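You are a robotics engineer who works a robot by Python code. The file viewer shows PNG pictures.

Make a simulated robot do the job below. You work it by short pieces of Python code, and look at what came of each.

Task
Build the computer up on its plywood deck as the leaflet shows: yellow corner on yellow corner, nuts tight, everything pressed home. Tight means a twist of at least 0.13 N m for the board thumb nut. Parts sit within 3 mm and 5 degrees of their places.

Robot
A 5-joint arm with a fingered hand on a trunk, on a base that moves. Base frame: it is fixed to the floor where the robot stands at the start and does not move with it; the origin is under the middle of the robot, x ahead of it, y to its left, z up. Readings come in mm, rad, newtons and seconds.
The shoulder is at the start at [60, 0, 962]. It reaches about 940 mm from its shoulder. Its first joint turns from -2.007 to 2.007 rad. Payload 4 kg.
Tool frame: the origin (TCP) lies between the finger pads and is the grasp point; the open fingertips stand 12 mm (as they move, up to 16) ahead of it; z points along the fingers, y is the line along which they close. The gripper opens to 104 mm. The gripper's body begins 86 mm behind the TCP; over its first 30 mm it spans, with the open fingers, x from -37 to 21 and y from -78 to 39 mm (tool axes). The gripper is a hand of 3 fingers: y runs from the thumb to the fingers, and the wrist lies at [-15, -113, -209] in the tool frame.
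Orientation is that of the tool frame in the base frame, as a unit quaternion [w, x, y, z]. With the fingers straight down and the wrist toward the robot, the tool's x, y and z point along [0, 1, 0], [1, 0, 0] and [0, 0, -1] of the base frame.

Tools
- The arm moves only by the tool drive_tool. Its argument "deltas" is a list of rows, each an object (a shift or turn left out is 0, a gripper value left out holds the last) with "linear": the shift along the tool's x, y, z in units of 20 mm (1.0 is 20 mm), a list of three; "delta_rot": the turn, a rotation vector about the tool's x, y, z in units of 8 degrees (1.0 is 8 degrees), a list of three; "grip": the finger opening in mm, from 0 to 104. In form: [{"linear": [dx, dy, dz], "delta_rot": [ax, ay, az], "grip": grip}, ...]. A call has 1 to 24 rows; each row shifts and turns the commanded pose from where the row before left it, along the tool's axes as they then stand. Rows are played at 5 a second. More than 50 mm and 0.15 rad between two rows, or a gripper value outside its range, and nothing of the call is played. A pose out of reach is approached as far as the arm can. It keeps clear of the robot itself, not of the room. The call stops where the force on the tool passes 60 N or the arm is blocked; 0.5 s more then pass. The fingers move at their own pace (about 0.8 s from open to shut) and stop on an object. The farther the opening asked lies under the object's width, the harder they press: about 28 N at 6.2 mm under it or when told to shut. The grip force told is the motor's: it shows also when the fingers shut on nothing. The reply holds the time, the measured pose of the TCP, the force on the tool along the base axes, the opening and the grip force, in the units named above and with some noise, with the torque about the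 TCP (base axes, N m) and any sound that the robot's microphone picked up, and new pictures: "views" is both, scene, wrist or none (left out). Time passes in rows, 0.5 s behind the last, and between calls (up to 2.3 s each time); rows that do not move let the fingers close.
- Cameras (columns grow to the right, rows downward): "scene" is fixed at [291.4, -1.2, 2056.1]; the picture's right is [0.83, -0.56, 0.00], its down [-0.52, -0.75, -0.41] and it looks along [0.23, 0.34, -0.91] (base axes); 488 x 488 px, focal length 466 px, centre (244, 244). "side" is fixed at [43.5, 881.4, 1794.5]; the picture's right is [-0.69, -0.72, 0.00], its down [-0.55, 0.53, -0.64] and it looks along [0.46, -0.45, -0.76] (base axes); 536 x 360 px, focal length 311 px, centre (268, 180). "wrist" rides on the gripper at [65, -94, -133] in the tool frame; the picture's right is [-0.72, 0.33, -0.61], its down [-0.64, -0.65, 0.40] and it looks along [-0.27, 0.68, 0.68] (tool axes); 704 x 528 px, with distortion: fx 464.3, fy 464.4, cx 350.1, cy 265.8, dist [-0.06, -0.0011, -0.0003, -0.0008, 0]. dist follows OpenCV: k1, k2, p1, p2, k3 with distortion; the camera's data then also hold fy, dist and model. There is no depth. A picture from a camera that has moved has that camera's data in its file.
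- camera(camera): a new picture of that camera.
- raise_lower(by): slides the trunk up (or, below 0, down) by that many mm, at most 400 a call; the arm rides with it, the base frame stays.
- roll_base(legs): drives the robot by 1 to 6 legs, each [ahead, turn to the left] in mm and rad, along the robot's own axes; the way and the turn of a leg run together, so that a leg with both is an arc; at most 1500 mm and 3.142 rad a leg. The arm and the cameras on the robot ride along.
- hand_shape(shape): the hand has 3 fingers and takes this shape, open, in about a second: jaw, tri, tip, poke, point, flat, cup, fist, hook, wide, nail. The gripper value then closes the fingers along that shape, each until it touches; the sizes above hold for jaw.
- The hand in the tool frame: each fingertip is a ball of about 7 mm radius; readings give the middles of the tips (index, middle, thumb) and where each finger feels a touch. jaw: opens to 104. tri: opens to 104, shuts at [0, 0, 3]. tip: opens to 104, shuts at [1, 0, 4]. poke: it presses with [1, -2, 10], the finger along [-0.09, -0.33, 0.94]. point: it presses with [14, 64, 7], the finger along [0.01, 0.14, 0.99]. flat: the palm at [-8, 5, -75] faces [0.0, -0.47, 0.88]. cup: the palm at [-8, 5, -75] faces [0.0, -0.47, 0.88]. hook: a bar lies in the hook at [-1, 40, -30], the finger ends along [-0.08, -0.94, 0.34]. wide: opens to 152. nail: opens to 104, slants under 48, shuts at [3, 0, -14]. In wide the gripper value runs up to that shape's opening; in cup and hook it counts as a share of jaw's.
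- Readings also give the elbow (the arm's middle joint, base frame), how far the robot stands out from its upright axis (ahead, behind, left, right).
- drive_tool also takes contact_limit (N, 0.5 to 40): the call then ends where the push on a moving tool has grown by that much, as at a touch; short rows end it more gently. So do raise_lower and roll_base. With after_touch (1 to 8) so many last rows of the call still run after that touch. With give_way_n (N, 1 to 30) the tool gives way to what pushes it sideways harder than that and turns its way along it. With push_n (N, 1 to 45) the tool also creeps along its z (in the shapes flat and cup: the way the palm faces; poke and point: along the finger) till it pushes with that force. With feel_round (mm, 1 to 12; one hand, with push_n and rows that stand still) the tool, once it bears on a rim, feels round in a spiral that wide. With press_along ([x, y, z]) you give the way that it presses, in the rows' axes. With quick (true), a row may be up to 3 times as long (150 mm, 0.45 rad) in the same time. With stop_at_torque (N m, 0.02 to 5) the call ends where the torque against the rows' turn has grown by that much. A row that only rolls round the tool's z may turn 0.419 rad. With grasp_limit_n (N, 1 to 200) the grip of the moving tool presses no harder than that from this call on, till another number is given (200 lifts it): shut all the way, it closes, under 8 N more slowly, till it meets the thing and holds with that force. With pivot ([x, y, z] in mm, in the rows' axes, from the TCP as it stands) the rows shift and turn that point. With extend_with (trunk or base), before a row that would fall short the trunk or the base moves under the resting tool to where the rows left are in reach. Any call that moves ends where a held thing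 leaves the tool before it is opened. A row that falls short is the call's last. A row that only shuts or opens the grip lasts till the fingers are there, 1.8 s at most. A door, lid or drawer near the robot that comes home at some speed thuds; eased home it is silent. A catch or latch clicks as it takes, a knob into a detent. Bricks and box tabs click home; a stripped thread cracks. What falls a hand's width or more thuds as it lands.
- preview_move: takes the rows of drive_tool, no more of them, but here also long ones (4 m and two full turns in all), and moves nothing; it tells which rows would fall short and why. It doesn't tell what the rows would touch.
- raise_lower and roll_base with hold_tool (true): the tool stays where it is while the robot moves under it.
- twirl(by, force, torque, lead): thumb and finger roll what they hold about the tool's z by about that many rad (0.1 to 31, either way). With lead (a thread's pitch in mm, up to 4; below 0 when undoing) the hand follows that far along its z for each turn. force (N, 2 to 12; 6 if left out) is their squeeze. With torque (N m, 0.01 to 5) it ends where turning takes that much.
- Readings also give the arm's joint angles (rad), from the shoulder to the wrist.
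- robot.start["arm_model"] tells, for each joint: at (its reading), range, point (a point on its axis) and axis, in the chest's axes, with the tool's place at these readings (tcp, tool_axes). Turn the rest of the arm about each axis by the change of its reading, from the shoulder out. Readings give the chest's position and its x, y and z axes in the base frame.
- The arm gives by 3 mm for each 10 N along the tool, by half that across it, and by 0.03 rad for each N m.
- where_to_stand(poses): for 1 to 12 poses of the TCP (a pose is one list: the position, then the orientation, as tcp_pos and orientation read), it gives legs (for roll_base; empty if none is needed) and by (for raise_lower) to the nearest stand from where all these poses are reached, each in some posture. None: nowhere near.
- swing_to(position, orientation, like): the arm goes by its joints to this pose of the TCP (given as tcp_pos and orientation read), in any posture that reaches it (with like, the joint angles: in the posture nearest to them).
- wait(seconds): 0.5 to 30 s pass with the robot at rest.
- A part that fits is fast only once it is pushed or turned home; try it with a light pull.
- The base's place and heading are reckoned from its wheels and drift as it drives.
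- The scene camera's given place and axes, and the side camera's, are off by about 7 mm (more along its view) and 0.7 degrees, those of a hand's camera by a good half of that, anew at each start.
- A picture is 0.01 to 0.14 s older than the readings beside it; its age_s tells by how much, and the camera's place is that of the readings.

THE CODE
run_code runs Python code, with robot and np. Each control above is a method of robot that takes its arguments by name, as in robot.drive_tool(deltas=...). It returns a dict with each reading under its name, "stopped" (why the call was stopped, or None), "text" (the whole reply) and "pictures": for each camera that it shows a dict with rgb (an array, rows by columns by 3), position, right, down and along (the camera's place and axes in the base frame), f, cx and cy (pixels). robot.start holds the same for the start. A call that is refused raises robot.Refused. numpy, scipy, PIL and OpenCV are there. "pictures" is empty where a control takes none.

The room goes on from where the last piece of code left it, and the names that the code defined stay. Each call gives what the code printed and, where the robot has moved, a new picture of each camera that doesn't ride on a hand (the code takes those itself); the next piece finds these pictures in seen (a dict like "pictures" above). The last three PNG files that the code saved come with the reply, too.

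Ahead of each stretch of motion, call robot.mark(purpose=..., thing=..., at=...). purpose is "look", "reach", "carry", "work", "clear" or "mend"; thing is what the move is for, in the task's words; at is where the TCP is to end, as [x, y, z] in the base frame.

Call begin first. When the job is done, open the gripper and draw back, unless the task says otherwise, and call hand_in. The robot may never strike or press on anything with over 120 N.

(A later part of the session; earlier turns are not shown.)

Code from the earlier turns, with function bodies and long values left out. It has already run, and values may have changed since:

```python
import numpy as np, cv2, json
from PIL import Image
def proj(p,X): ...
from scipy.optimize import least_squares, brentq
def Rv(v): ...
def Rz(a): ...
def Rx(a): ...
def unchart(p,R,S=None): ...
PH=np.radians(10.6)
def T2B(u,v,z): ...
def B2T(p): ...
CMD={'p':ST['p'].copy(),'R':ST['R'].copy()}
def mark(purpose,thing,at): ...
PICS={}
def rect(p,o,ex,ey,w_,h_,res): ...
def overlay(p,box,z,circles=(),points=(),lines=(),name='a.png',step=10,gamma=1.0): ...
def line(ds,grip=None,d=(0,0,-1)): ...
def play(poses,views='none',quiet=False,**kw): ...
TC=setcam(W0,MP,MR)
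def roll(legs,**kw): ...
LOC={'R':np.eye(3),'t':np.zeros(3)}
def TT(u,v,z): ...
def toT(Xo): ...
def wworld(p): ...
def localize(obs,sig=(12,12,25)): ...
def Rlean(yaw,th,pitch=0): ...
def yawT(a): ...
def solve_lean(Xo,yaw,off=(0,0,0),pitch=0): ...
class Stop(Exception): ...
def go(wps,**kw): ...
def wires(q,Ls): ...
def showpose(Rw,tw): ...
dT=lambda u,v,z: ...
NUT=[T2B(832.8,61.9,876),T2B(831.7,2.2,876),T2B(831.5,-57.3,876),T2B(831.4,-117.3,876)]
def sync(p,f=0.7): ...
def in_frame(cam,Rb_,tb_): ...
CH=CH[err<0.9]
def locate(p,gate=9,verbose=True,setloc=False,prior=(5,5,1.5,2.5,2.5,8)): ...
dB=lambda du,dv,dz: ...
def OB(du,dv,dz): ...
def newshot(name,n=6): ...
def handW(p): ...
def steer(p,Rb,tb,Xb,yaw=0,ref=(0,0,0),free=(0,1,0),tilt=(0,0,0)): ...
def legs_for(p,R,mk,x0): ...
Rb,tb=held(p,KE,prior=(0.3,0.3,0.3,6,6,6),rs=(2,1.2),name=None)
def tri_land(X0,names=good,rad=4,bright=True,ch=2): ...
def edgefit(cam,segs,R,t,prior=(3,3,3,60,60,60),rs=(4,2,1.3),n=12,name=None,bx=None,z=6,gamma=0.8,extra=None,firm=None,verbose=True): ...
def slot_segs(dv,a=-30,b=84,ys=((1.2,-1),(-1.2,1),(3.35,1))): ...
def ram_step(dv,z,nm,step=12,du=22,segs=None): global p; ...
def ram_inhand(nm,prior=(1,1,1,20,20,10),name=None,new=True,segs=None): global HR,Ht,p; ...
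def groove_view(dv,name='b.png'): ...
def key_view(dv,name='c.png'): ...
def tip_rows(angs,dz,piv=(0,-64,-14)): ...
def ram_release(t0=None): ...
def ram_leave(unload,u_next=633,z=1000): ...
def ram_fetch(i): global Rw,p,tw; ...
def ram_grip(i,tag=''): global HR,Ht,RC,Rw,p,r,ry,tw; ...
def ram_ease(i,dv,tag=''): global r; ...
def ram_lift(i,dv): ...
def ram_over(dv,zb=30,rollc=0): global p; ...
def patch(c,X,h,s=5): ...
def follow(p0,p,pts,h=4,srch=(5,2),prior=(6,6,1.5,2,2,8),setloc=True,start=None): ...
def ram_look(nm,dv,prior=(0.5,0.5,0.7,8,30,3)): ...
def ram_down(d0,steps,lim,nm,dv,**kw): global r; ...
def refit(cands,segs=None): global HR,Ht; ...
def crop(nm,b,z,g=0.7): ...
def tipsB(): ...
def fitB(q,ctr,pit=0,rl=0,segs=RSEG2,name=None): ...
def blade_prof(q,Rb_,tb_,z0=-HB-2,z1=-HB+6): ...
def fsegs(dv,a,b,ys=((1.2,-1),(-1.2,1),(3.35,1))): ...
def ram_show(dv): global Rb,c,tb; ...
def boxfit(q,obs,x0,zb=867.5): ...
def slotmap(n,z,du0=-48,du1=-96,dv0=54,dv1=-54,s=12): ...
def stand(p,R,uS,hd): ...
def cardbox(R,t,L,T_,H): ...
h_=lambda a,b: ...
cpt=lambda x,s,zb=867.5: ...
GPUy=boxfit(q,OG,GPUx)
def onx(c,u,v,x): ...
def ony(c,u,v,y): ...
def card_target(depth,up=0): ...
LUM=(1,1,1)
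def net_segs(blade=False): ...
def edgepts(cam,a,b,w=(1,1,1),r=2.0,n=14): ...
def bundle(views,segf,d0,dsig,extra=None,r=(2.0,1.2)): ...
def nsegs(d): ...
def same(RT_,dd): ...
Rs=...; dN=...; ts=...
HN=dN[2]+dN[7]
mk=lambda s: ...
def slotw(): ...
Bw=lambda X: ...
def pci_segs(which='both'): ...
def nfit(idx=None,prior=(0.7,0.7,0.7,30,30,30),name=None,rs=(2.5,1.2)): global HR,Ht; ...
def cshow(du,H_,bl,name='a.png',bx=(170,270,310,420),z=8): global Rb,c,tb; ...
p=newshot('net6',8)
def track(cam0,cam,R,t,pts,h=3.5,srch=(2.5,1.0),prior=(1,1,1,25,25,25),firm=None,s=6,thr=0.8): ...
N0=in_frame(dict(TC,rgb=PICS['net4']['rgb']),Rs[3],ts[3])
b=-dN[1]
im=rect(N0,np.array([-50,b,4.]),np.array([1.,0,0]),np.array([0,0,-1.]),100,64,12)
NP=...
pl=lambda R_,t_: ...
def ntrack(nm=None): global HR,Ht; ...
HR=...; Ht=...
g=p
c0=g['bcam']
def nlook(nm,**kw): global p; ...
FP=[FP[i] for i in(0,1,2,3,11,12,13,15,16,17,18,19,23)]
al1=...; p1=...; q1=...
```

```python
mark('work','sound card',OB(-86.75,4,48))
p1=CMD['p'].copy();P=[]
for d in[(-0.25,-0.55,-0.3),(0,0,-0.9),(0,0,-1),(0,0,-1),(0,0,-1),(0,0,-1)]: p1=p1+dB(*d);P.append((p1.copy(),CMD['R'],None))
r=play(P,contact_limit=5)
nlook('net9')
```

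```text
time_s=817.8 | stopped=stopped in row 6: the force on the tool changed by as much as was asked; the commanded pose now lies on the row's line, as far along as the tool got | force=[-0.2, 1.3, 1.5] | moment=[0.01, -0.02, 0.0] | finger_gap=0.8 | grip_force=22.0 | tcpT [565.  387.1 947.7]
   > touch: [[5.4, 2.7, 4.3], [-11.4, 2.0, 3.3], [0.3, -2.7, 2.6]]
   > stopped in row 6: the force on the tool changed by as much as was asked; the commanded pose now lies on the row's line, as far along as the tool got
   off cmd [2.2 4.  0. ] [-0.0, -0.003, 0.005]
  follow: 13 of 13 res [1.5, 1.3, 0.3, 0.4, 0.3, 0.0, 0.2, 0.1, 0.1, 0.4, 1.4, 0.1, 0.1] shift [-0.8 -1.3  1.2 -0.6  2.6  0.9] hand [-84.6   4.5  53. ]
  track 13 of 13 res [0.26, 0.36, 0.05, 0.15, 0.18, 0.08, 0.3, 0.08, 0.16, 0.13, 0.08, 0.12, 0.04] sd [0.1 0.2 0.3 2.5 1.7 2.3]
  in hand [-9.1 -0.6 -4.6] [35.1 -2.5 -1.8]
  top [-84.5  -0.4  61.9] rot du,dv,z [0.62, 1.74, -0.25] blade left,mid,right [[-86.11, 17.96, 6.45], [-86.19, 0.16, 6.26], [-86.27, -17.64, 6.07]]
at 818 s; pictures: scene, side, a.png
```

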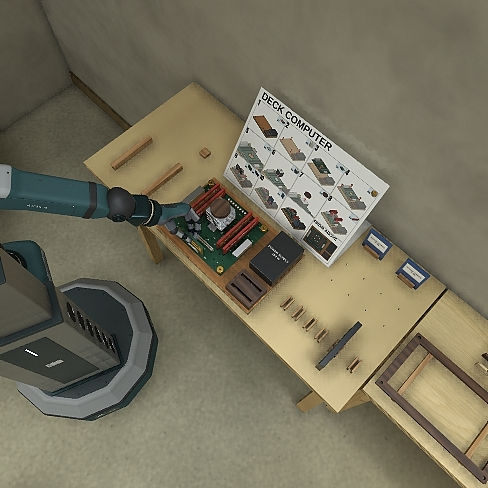

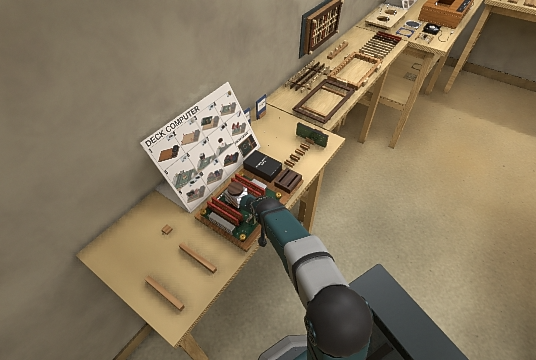

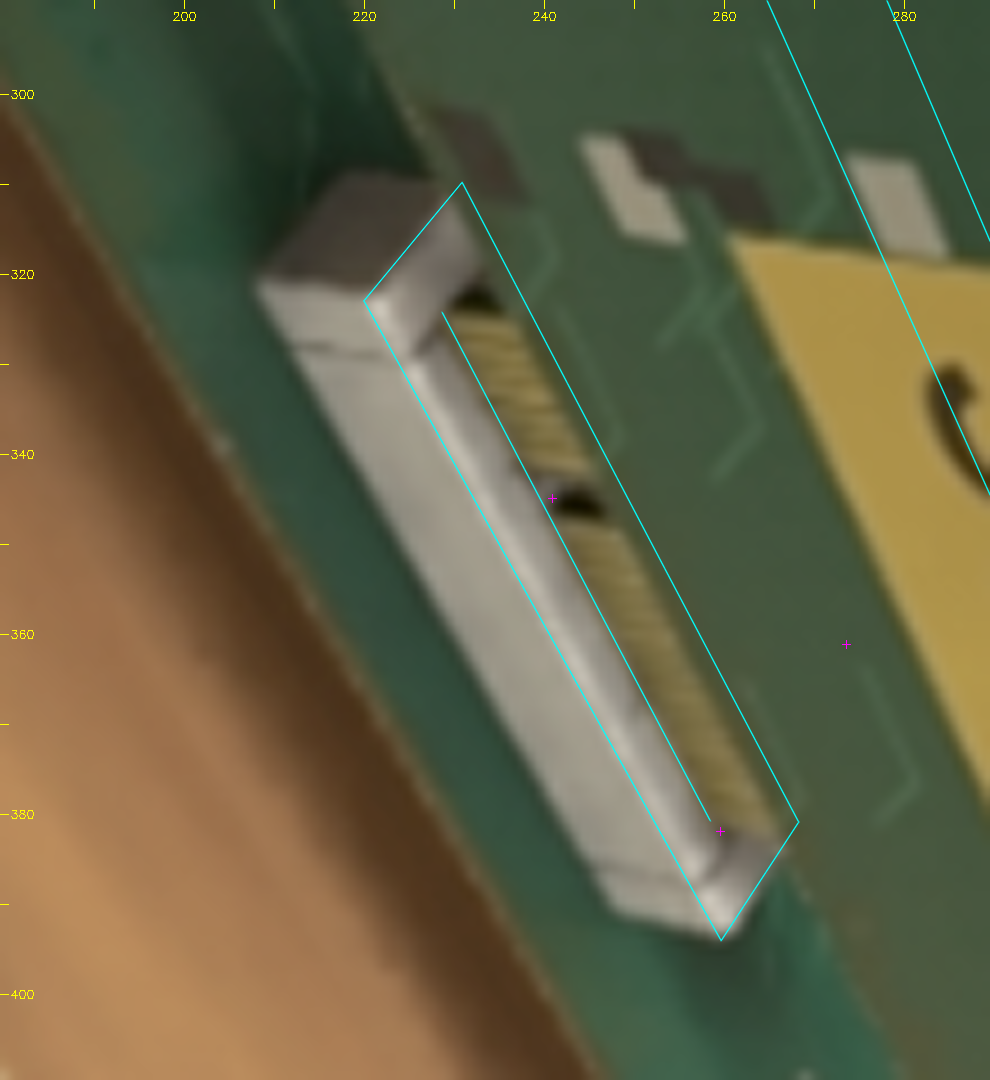

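```python
p1=CMD['p'].copy();P=[]
for d in[(-0.3,0.1,-1.2)]*6: p1=p1+dB(*d);P.append((p1.copy(),CMD['R'],None))
r=play(P,contact_limit=20,grasp_limit_n=28);print(B2T(np.array(r['force'])@LOC['R']),r['fingertips'])
nlook('net10')
```

```text
time_s=819.4 | stopped=None | force=[1.9, -0.5, 11.2] | moment=[0.01, -0.04, 0.01] | finger_gap=0.7 | grip_force=28.0 | tcpT [564.  386.5 947.2]
   > touch: [[5.1, 2.8, 3.8], [-11.0, 2.1, 3.2], [-0.9, -3.0, 2.8]]
   off cmd [3.1 2.9 6.7] [-0.001, -0.009, 0.001]
[ 1.8 -0.7 11.2] [[5.4, 6.7, 4.0], [-10.4, 7.9, 2.6], [0.0, -7.1, 3.0]]
  follow: 13 of 13 res [2.3, 1.3, 0.2, 0.4, 0.1, 0.1, 0.6, 0.2, 0.1, 0.3, 1.3, 0.1, 0.3] shift [-0.2  0.6  0.  -0.8  7.1  1.4] hand [-85.6   4.6  51.8]
  track 13 of 13 res [0.15, 0.4, 0.14, 0.03, 0.13, 0.11, 0.28, 0.1, 0.12, 0.11, 0.16, 0.04, 0.04] sd [0.1 0.2 0.2 2.6 2.2 2.3]
  in hand [-9.5 -0.8 -5.2] [35.3 -2.3 -2.7]
  top [-85.7  -0.3  61.5] rot du,dv,z [0.7, 0.71, -0.15] blade left,mid,right [[-86.35, 18.16, 6.06], [-86.4, 0.36, 5.84], [-86.45, -17.43, 5.62]]
at 819 s; pictures: scene, side, a.png
```

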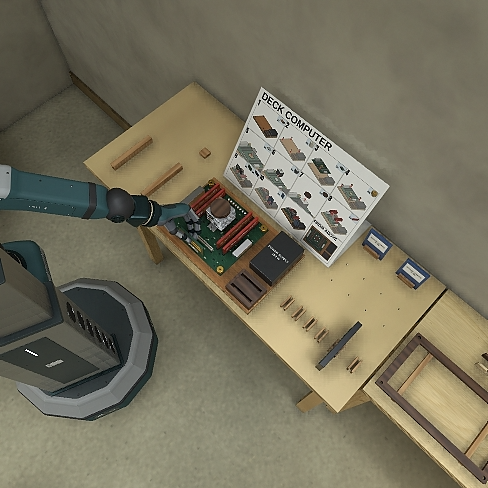

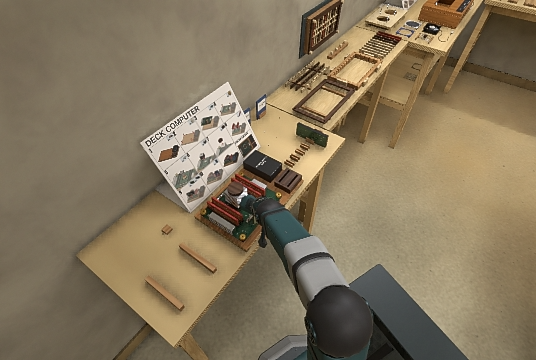

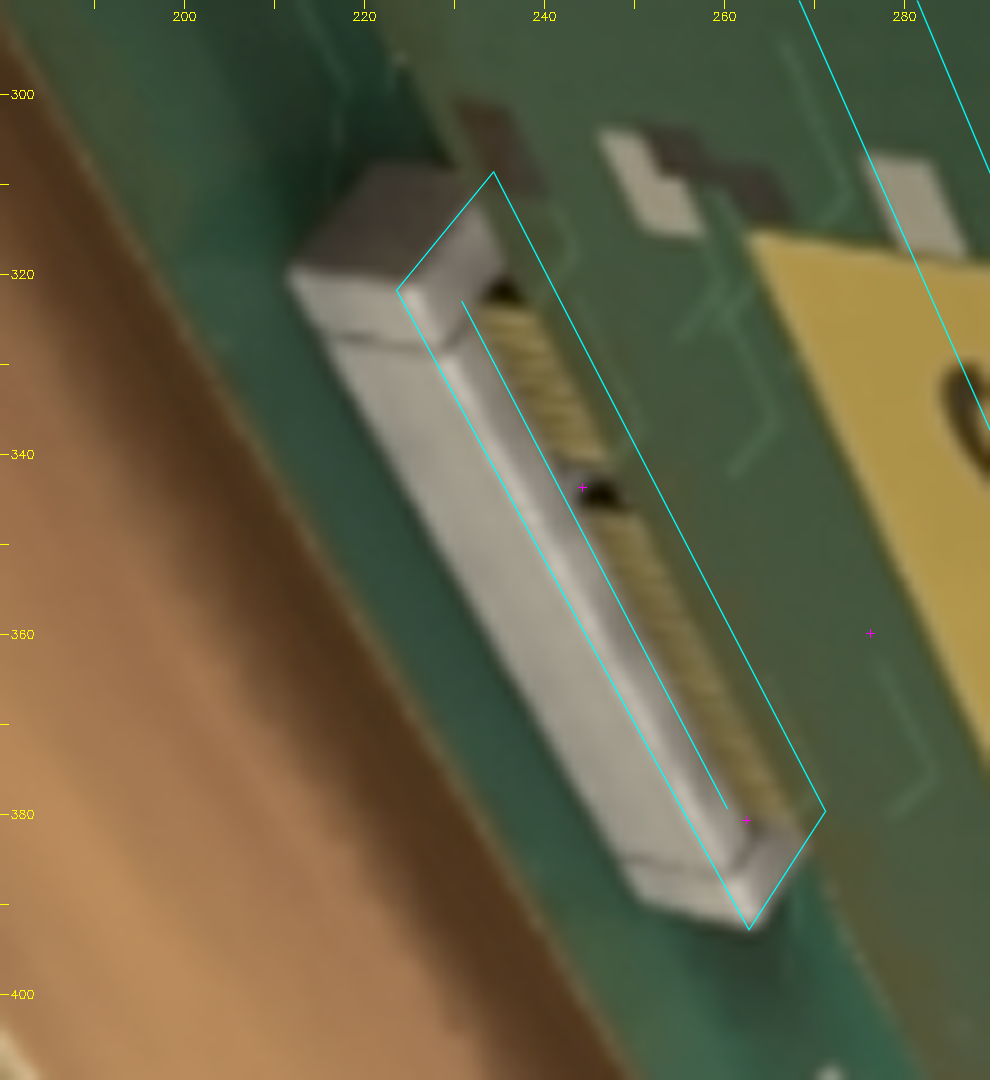

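```python
p1=CMD['p'].copy();P=[]
for d in[(-0.12,0.15,-1.3)]*8: p1=p1+dB(*d);P.append((p1.copy(),CMD['R'],None))
r=play(P,contact_limit=16);print(B2T(np.array(r['force'])@LOC['R']),r['fingertips'])
nlook('net11')
```

```text
time_s=821.3 | stopped=None | force=[3.3, -2.4, 22.3] | moment=[-0.05, -0.12, -0.04] | finger_gap=0.6 | grip_force=28.2 | tcpT [563.4 387.2 942.2]
   > touch: [[6.1, 3.0, 4.0], [-9.9, 1.7, 2.6], [-1.5, -2.9, 3.2]]
   > heard: snap
   off cmd [ 3.6  2.4 12.1] [-0.005, -0.013, 0.001]
[ 3.  -2.8 22.3] [[6.5, 7.5, 4.1], [-9.7, 7.2, 2.7], [0.7, -6.8, 2.5]]
  follow: 10 of 13 res [3.8, 0.6, 0.2, 1.6, 0.2, 0.1, 0.9, 1.4, 0.1, 0.1] shift [ 0.3 -0.4 -0.2 -0.1  0.7 -0.1] hand [-85.9   4.5  46.2]
  track 13 of 13 res [0.17, 0.52, 0.07, 0.08, 0.14, 0.1, 0.38, 0.08, 0.18, 0.17, 0.14, 0.05, 0.01] sd [0.1 0.2 0.2 2.5 1.7 2. ]
  in hand [-9.3 -0.8 -5.9] [34.6 -2.2 -2.4]
  top [-86.1   0.2  56.3] rot du,dv,z [-0.2, 0.3, 0.0] blade left,mid,right [[-86.43, 17.77, 0.58], [-86.43, -0.03, 0.64], [-86.42, -17.83, 0.7]]
at 821 s; pictures: scene, side, a.png
```

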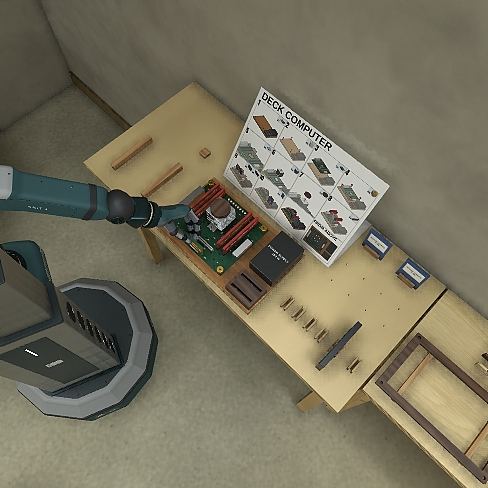

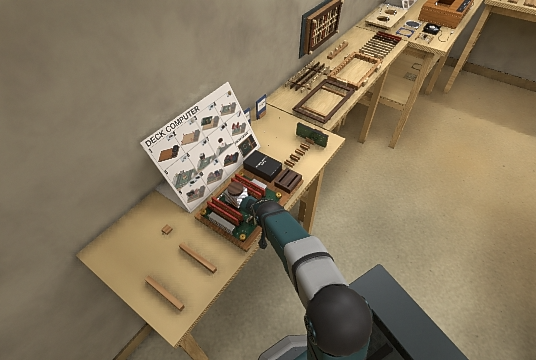

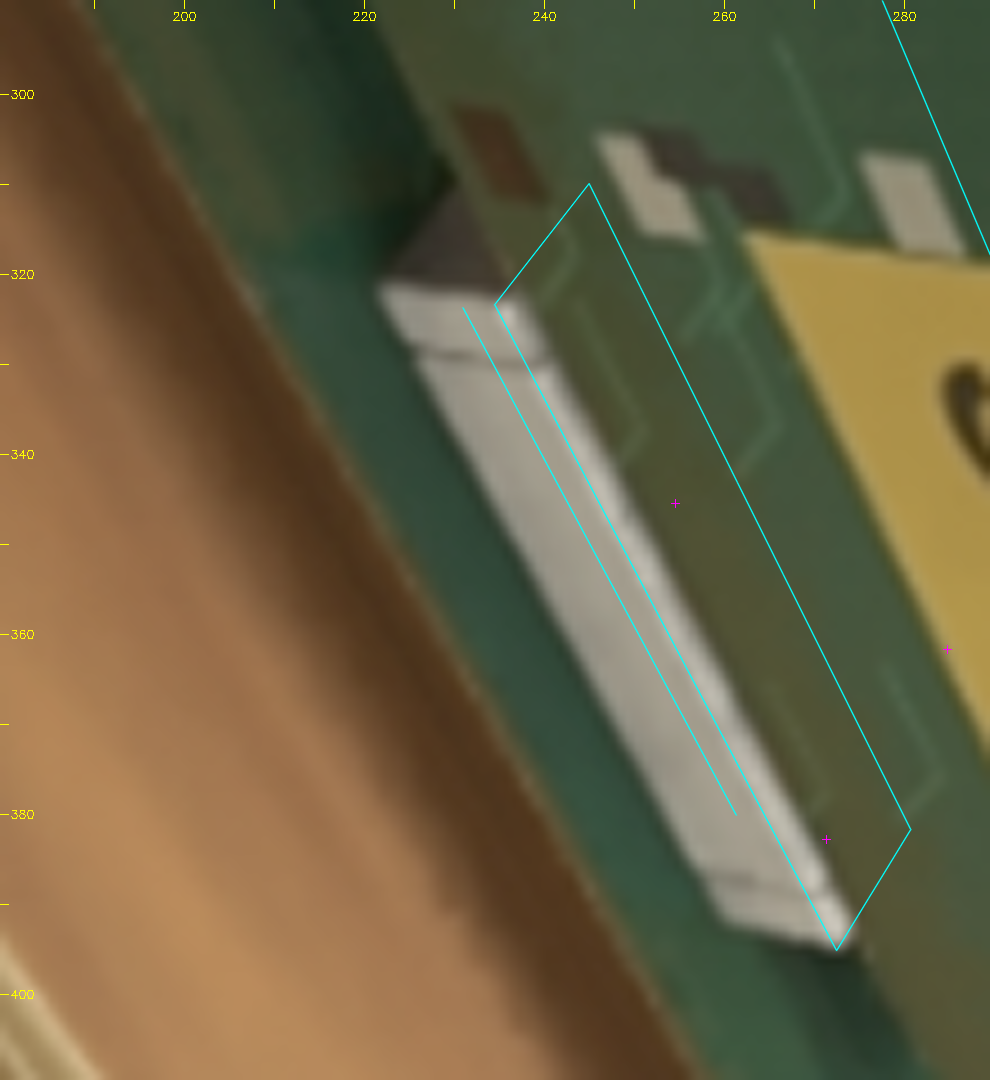

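```python
mark('clear','sound card',CMD['p']+[0,0,110])
al,q7,_,_=unchart(CMD['p'],CMD['R']);p1=CMD['p']+dB(1.5,-1.2,10.5)
play([(p1,CMD['R'],None),(p1,CMD['R'],20),(p1,CMD['R'],22)],quiet=True)
go([(p1+[0,0,30],al,q7),(p1+dB(5,0,88),al,q7)],step=40,grip=30,quiet=True)
p=newshot('gpu0',8);locate(p)
Image.fromarray(cv2.resize(p['rgb'],None,fx=2,fy=2,interpolation=cv2.INTER_LANCZOS4)).save('b.png')
pN=TT(632,-67,995);RN=Rlean(yawT(89.7),np.radians(-35))
mark('reach','graphics card',TT(632,-67,919))
legs=legs_for(pN,RN,lambda s:[(-90,0.44),(s,0.05)],-1200)
```

```text
located with 11 chips, rms 0.27 shift [ 0.1  0.3  0.6 -2.8  0.6 -1. ] hand [-82.1   5.5 134.5]
legs [[-90.0, 0.44], [-1232.841, 0.05]] base [ 212.1 -653.1  962.4] 96.3 joints [ 0.8  0.4  1.5  0.4 -0.9 -0. ]
at 824 s; pictures: scene, side, b.png
```

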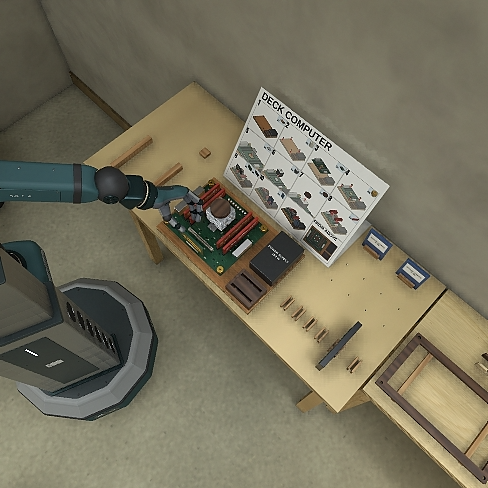

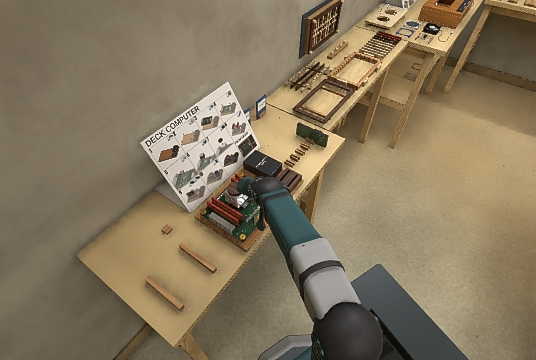

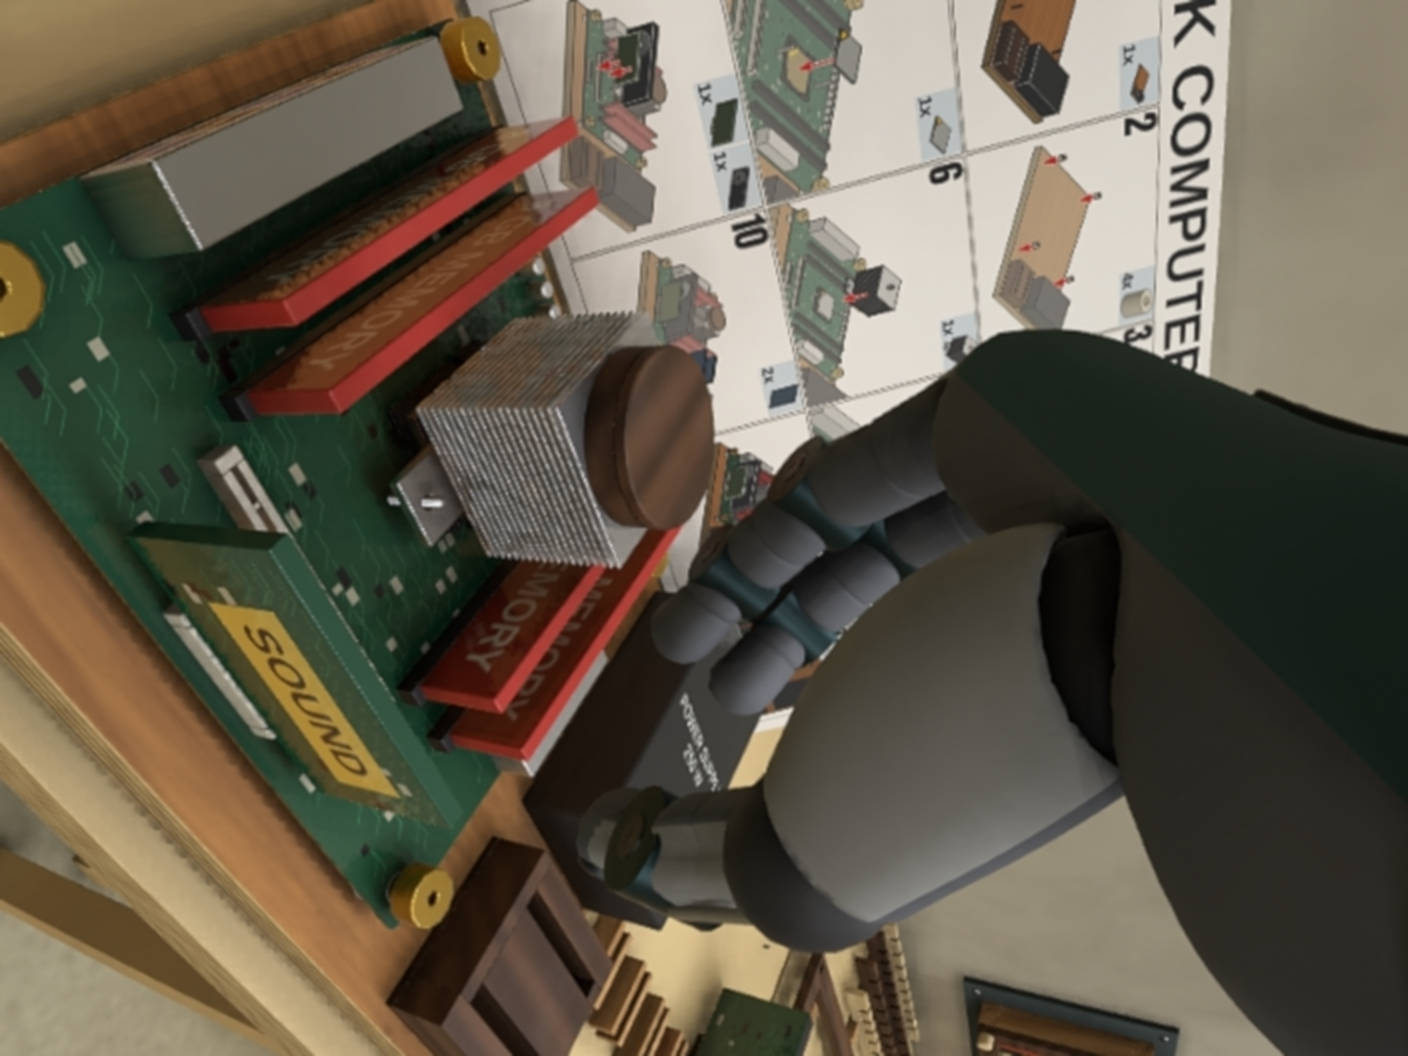

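```python
r=roll(legs)
if r['stopped']: raise Stop(r['stopped'])
pN,RN,al,q7,th=solve_lean(pN,yawT(89.7));print('lean',np.degrees(th))
t0=toT(CMD['p'])
go([(TT(690,(t0[1]-67)/2,1025),al,q7),(pN+dT(4,-25,10),al,q7),(pN,al,q7)],step=45,grip=30)
p=newshot('gpu1',10);q=wworld(p)
Rw,tw=Rz(PH+GPUy[2]/1000)@Rx(GPUy[3]/1000),cpt(GPUy,(0,0,1));GPU=tuple(GPUy[4:])
overlay(p,(0,60,440,528),3,step=10,gamma=0.8,lines=wires(q,cardbox(Rw,tw,*GPU)))
```

```text
time_s=831.6 | stopped=None | force=[0.8, 0.0, 0.8] | moment=[-0.01, 0.01, -0.05] | finger_gap=28.5 | grip_force=0.0 | tcpT [ 659.3 -733.2 1029.9]
   base [ 146.5 -661.8   91.3] shoulder [ 145.1 -601.9  961.1] odo [268.4, -625.3, 1.777] stands [286.0, 286.0, 326.0, 568.0] off cmd [-1.7  4.3  2.6] [0.006, 0.003, 0.005]
lean -32.815796059149136
time_s=835.4 | stopped=None | force=[-0.3, 0.3, 0.3] | moment=[0.0, 0.01, 0.02] | finger_gap=28.5 | grip_force=0.0 | tcpT [ 600.9  -73.6 1001.6]
   off cmd [-2.   4.3  6.6] [0.007, 0.004, -0.003]
at 835 s; pictures: scene, side, a.png
```

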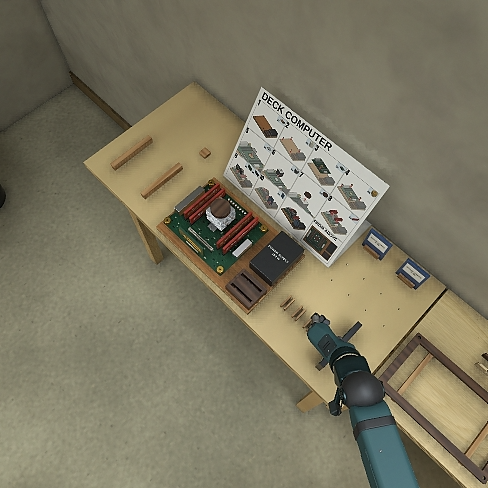

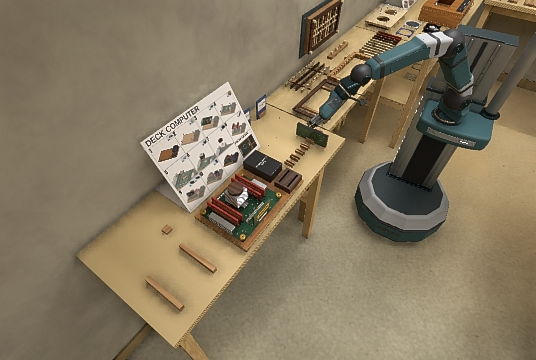

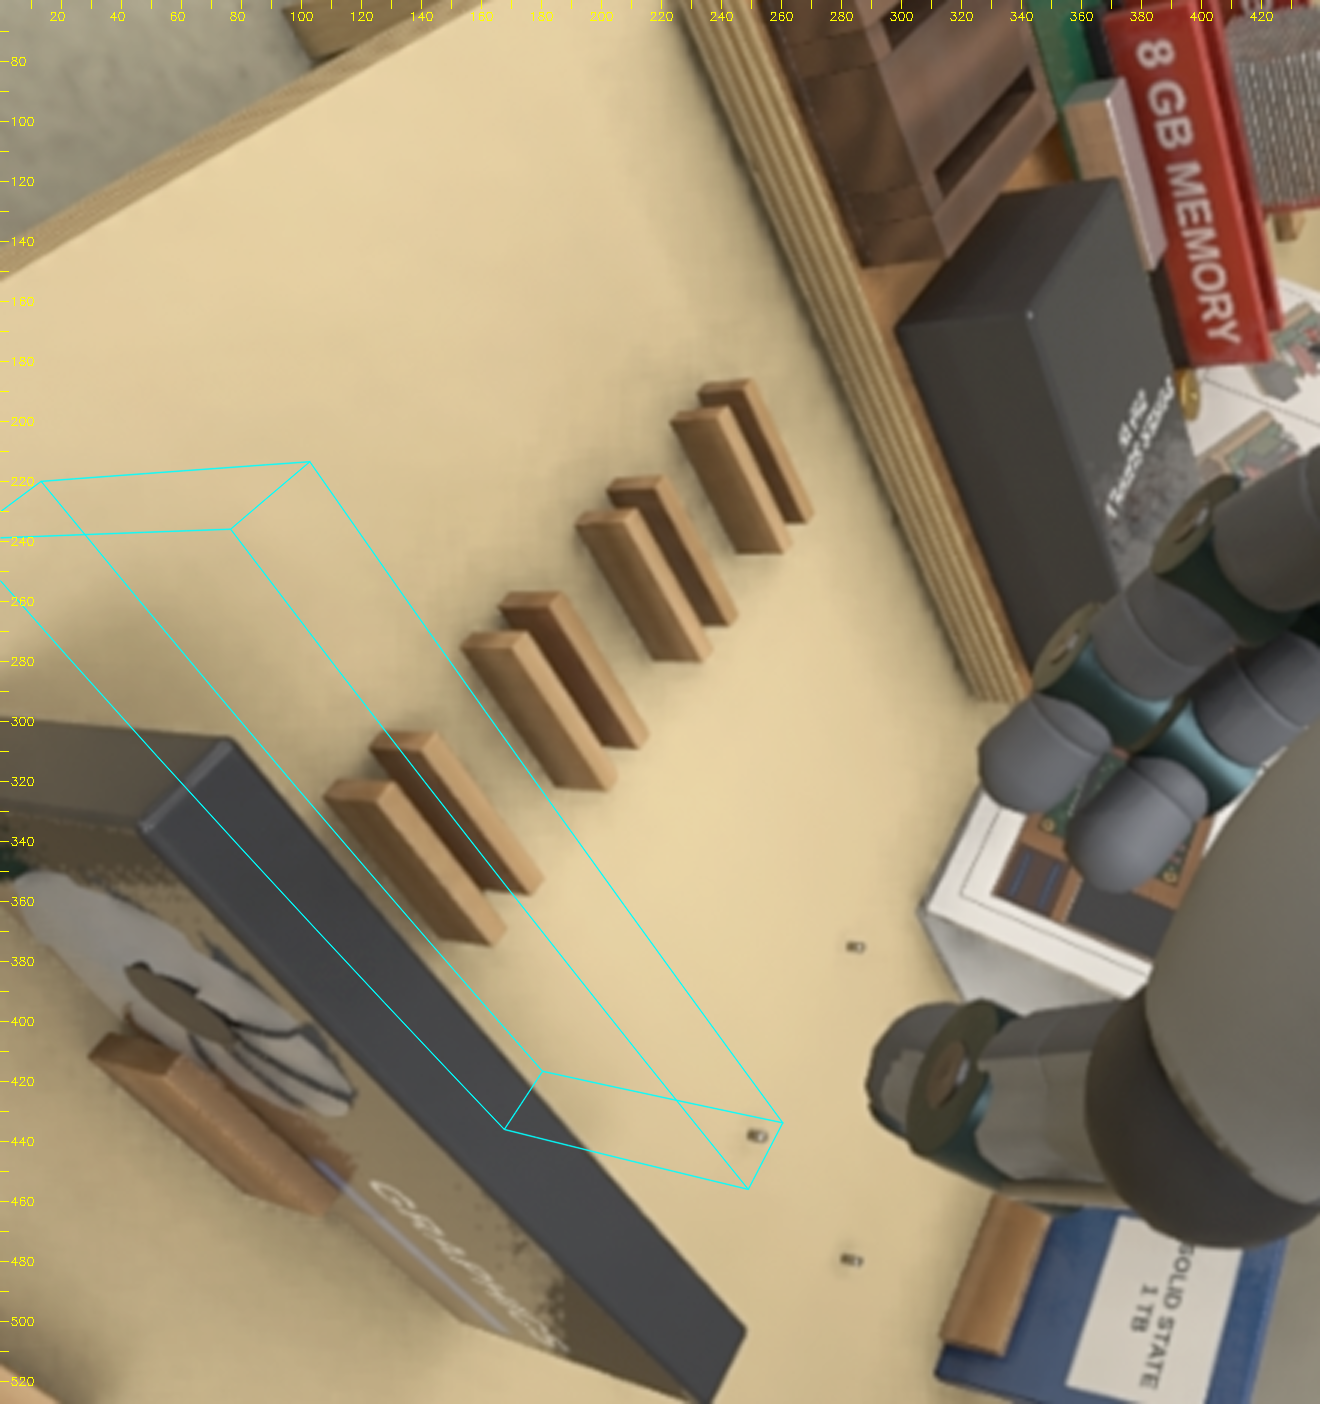

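```python
localize([(p,cpt(GPUy,(-1,-1,1)),(46.3,335.3)),(p,cpt(GPUy,(-1,1,1)),(77,305.2)),(p,cpt(GPUy,(1,1,1)),(248.7,503)),(p,cpt(GPUy,(1,-1,1)),(236,527.7)),(p,T2B(789,91,861),(306,363))],sig=(50,50,50))
q=wworld(p);print(NUT)
sync(p,0.8);pp,al,q7=card_target(12,26);print(toT(pp),toT(CMD['p']))
overlay(p,(0,260,340,528),4,step=10,gamma=0.8,lines=wires(q,cardbox(Rw,tw,*GPU)))
g1=in_frame(wworld(PICS['net1']),Rw,tw);im=rect(g1,np.array([-80,-GPU[1]/2,5.]),np.array([1.,0,0]),np.array([0,0,-1.]),160,72,8);Image.fromarray((255*(im/255.)**0.6).astype(np.uint8)).save('b.png')
```

```text
localize [ 16.1 -24.8  -7.8] res px [ 0.8 -0.5 -0.9  0.8 -0.2 -0.6  0.2 -0.3 -1.2  0.7] shoulderT [ 197.1 -593.3  961.1] dyaw deg -4.25
[array([807.2, 214. , 876. ]), array([817.1, 155.2, 876. ]), array([827.9,  96.6, 876. ]), array([838.8,  37.6, 876. ])]
  lean -35.6
[630.  -67.6 944.3] [612.6 -33.8 999.6]
at 835 s; pictures: a.png, b.png
```

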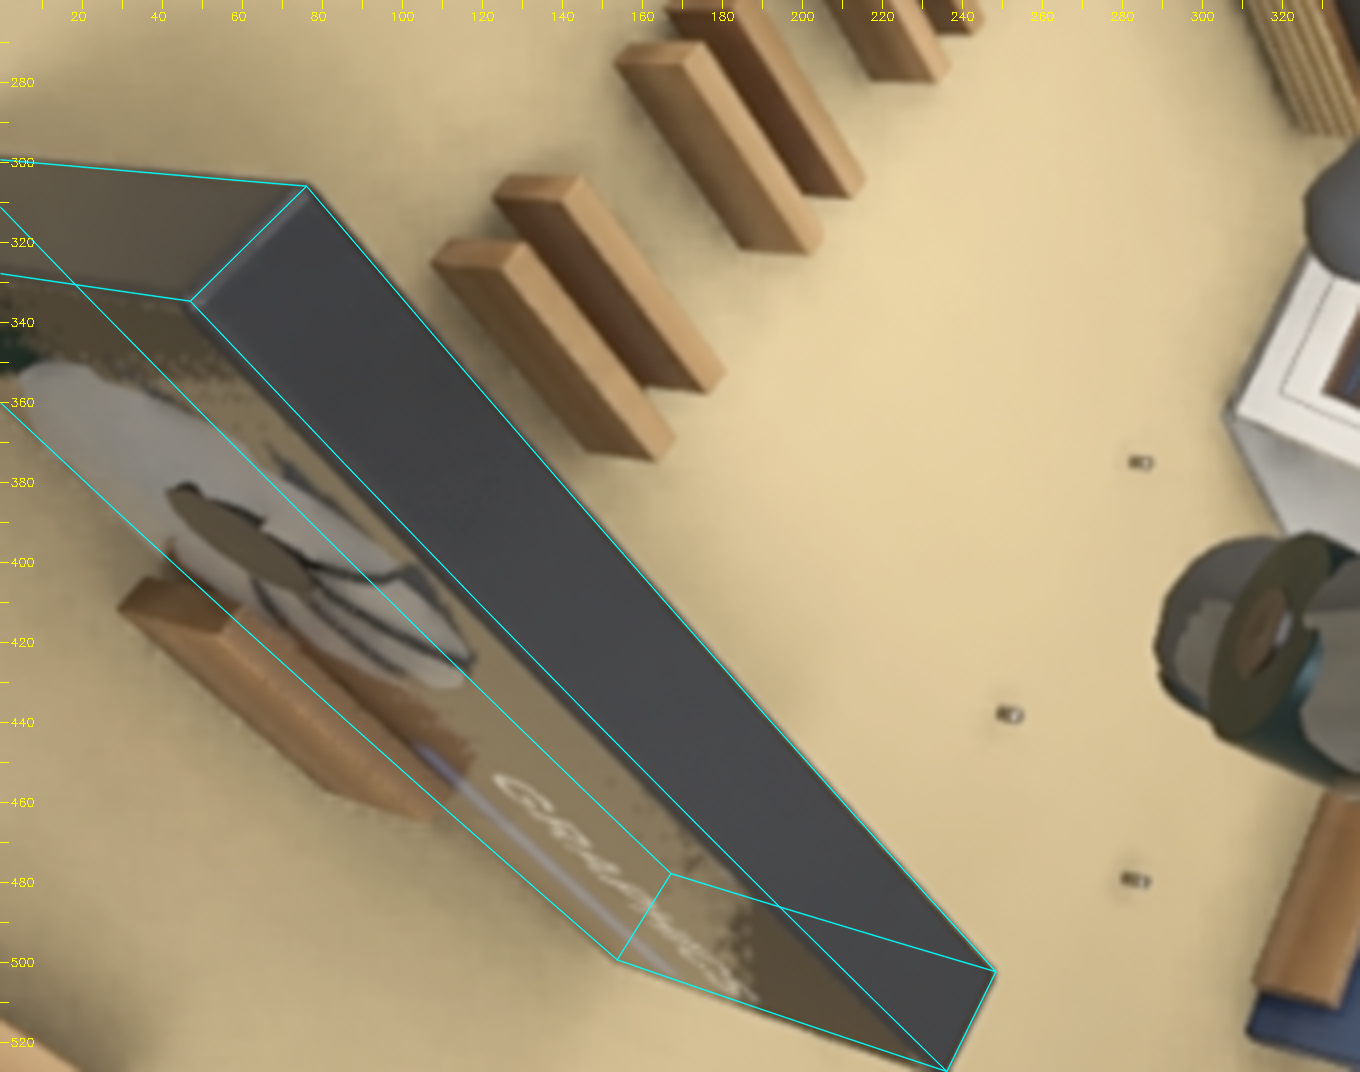

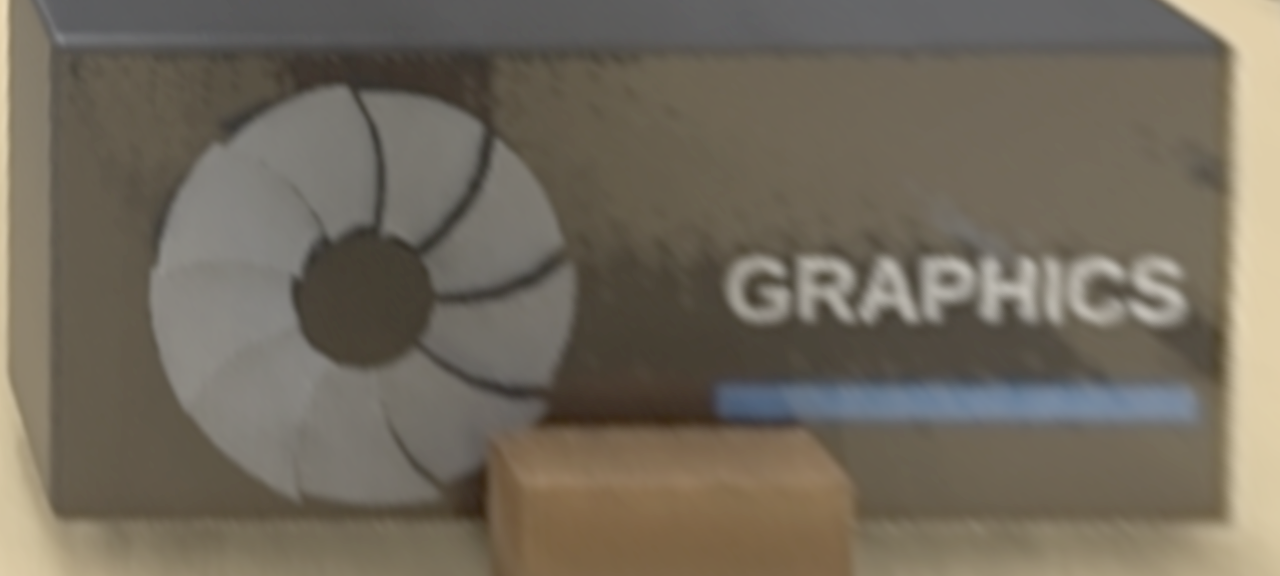

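```python
go([(pp+[0,0,18],al,q7),(pp,al,q7)],step=26,grip=30,quiet=True)
p=newshot('gpu2',8);q=wworld(p)
BL_=(-0.8,0,1)
def gsegs(d):
    a,b,h,sx0,sx1,sz0,sz1,hb,bl,yb=d
    return [((-a,b,-3),(-a,b,-h+3),LUM),((-a+2,-b,-h),(-50,-b,-h),LUM),((38,-b,-h),(a-2,-b,-h),LUM),((a,-b,-30),(a,-b,-h+2),LUM),((-a,-b+1,-h),(-a,b-1,-h),LUM),
       ((-a+2,b,0),(-30,b,0),LUM),((-a,-b,-3),(-a,-b,-h+3),LUM),((-a+2,-b,0),(-20,-b,0),(-1,0,1)),((28,-b,sz0),(66,-b,sz0),BL_),((28,-b,sz1),(66,-b,sz1),BL_),
       ((sx1,-b,sz0-1.2),(sx1,-b,sz1+1.2),BL_),((sx0,-b,sz0-1.2),(sx0,-b,sz1+1.2),BL_),((30,b,0),(a-2,b,0),LUM),((a,-b+1,0),(a,b-1,0),LUM),((-50,-b,-h),(30,-b,-h),LUM)]
dG=np.array([73,6.8,59.6,9.6,69.7,-43,-47.7,6.8,42.3,-0.73])
Rw,tw=edgefit(q,[gsegs(dG)[i] for i in(0,1,2,4,5,6,8,9)],Rw,tw,prior=(2,2,0.5,10,2,6),rs=(4,2,1.2),name='a.png',z=3.5);showpose(Rw,tw)
ph,Rh=handW(p);print('tips',np.round([Rw.T@(ph+Rh@np.array(t_)-tw) for t_ in p['tips']],1).tolist())
e=np.array([0,0,-12.])-Rw.T@(ph+Rh@[0,0,4]-tw);print(e)
```

```text
edgefit 84 of 96 med [-0.  -0.  -0.2  0.1 -0.  -1.2 -0.   0.8] shift [-1.1 -0.4 -0.1  3.1  0.3  0.3] sd [0.1 0.5 0.4 4.1 1.6 1.3]
  centre [631.2 -68.  926.9] rot about u,v,z deg [0.92, -0.02, -0.29]
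tips [[-6.1, 24.7, 9.8], [7.1, 24.6, 20.0], [-1.9, -20.4, 13.8]]
[  1.4  -2.7 -25.6]
at 837 s; pictures: scene, side, a.png
```

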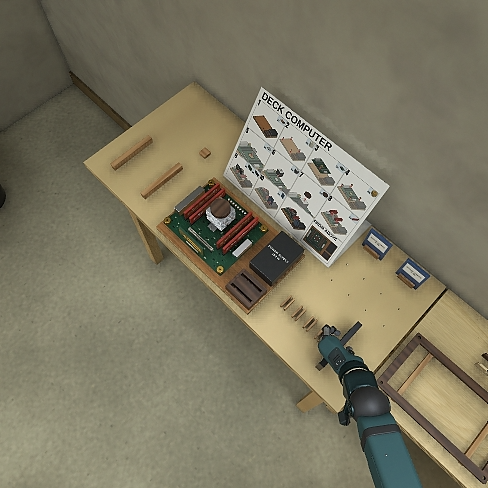

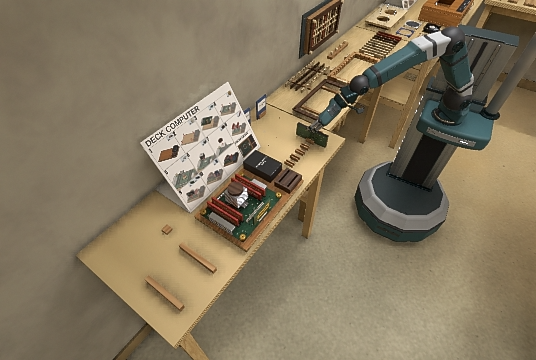

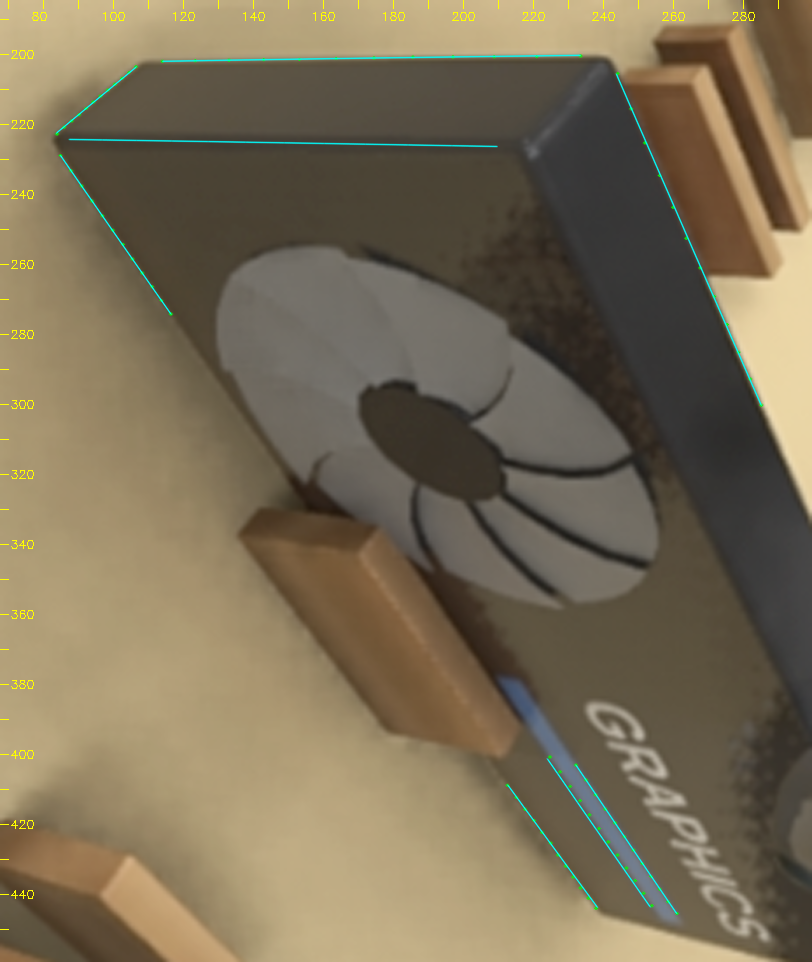

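```python
p1=CMD['p']+LOC['R']@Rw@(e+[0,0,0.5]);al,q7,_,_=unchart(CMD['p'],CMD['R'])
go([(p1+[0,0,12],al,q7),(p1,al,q7)],step=13,quiet=True)
p=newshot('gpu3',8);q=wworld(p);ph,Rh=handW(p)
Rw,tw=edgefit(q,[gsegs(dG)[i] for i in(0,1,2,4,5,8,9)],Rw,tw,prior=(1,1,0.5,10,2,5),rs=(3,1.2))
tp=np.array([Rw.T@(ph+Rh@np.array(t_)-tw) for t_ in p['tips']]);print('tips',np.round(tp,1).tolist())
e=-(tp[2,1]+tp[:2,1].mean())/2;assert abs(e)<3 and tp[1,2]<-4
p1=CMD['p']+LOC['R']@Rw@[0,0.8*e,0]
r=play([(p1,CMD['R'],0),(p1,CMD['R'],0)],grasp_limit_n=26);print(r['fingertips'])
assert r['grip_force']>10 and r['finger_gap']>5
ph1=ph+(p1-p['cp'])@LOC['R'];HR,Ht=Rh.T@Rw,Rh.T@(tw-ph1)
mark('carry','graphics card',OB(-57.75,0,58))
r=play(line([3,6,10,14,14],d=(0,0,1)));print(r['fingertips'])
p=newshot('gpu4',10);tc=dict(TC,rgb=p['rgb'])
HR,Ht=edgefit(tc,[gsegs(dG)[i] for i in(0,1,2,4,5,8,9,14)],HR,Ht,prior=(2,1,2,40,40,40),rs=(5,2.5,1.2));print(Ht,np.round(HR,3).tolist())
overlay(p,(130,170,440,480),4,step=10,gamma=0.6,lines=wires(tc,cardbox(HR,Ht,*GPU)))
```

```text
edgefit 74 of 84 med [ 0.1  0.  -0.1  0.1  0.3 -0.1  1. ] shift [ 0.8 -0.2  0.4 -4.8  1.3  2.2] sd [0.1 0.5 0.3 4.6 1.6 1.6]
tips [[-4.4, 21.2, -14.7], [8.8, 21.0, -4.5], [-0.4, -23.9, -10.9]]
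time_s=838.3 | stopped=None | force=[-1.4, 1.4, 0.3] | moment=[0.01, 0.01, 0.01] | finger_gap=8.9 | grip_force=13.1 | tcpT [ 614.9 -110.1  919.9]
   > touch: [[6.0, 7.5, 4.5], [-11.0, 6.2, 5.3], [-0.7, -9.6, 2.6]]
   off cmd [-2.4  0.4  0.7] [0.007, -0.003, 0.001]
[[6.3, 12.5, 4.5], [-11.9, 12.0, 4.8], [-0.6, -15.1, 3.2]]
time_s=839.8 | stopped=None | force=[-0.6, 0.2, -1.4] | moment=[0.03, 0.02, -0.01] | finger_gap=7.5 | grip_force=26.6 | tcpT [ 616.4 -109.3  967.1]
   > touch: [[11.4, 3.7, 3.7], [-12.8, 7.0, 5.0], [0.9, -10.9, 2.8]]
   off cmd [-1.1  1.5  0.9] [0.005, -0.003, 0.001]
[[11.8, 8.4, 2.8], [-11.9, 12.0, 3.9], [0.3, -13.9, 2.8]]
  edgefit 32 of 96 med [-0.5  0.4  0.4 -0.9  0.2 -0.2  0.9  0.3] shift [  0.1   0.2  -0.8  34.6 -14.4  -7.7] sd [0.1 0.8 0.7 6.6 5.5 7.5]
[-6.2 -0.1 -5.9] [[-0.819, 0.008, -0.574], [-0.01, 1.0, 0.028], [0.574, 0.028, -0.818]]
at 840 s; pictures: scene, side, a.png
```

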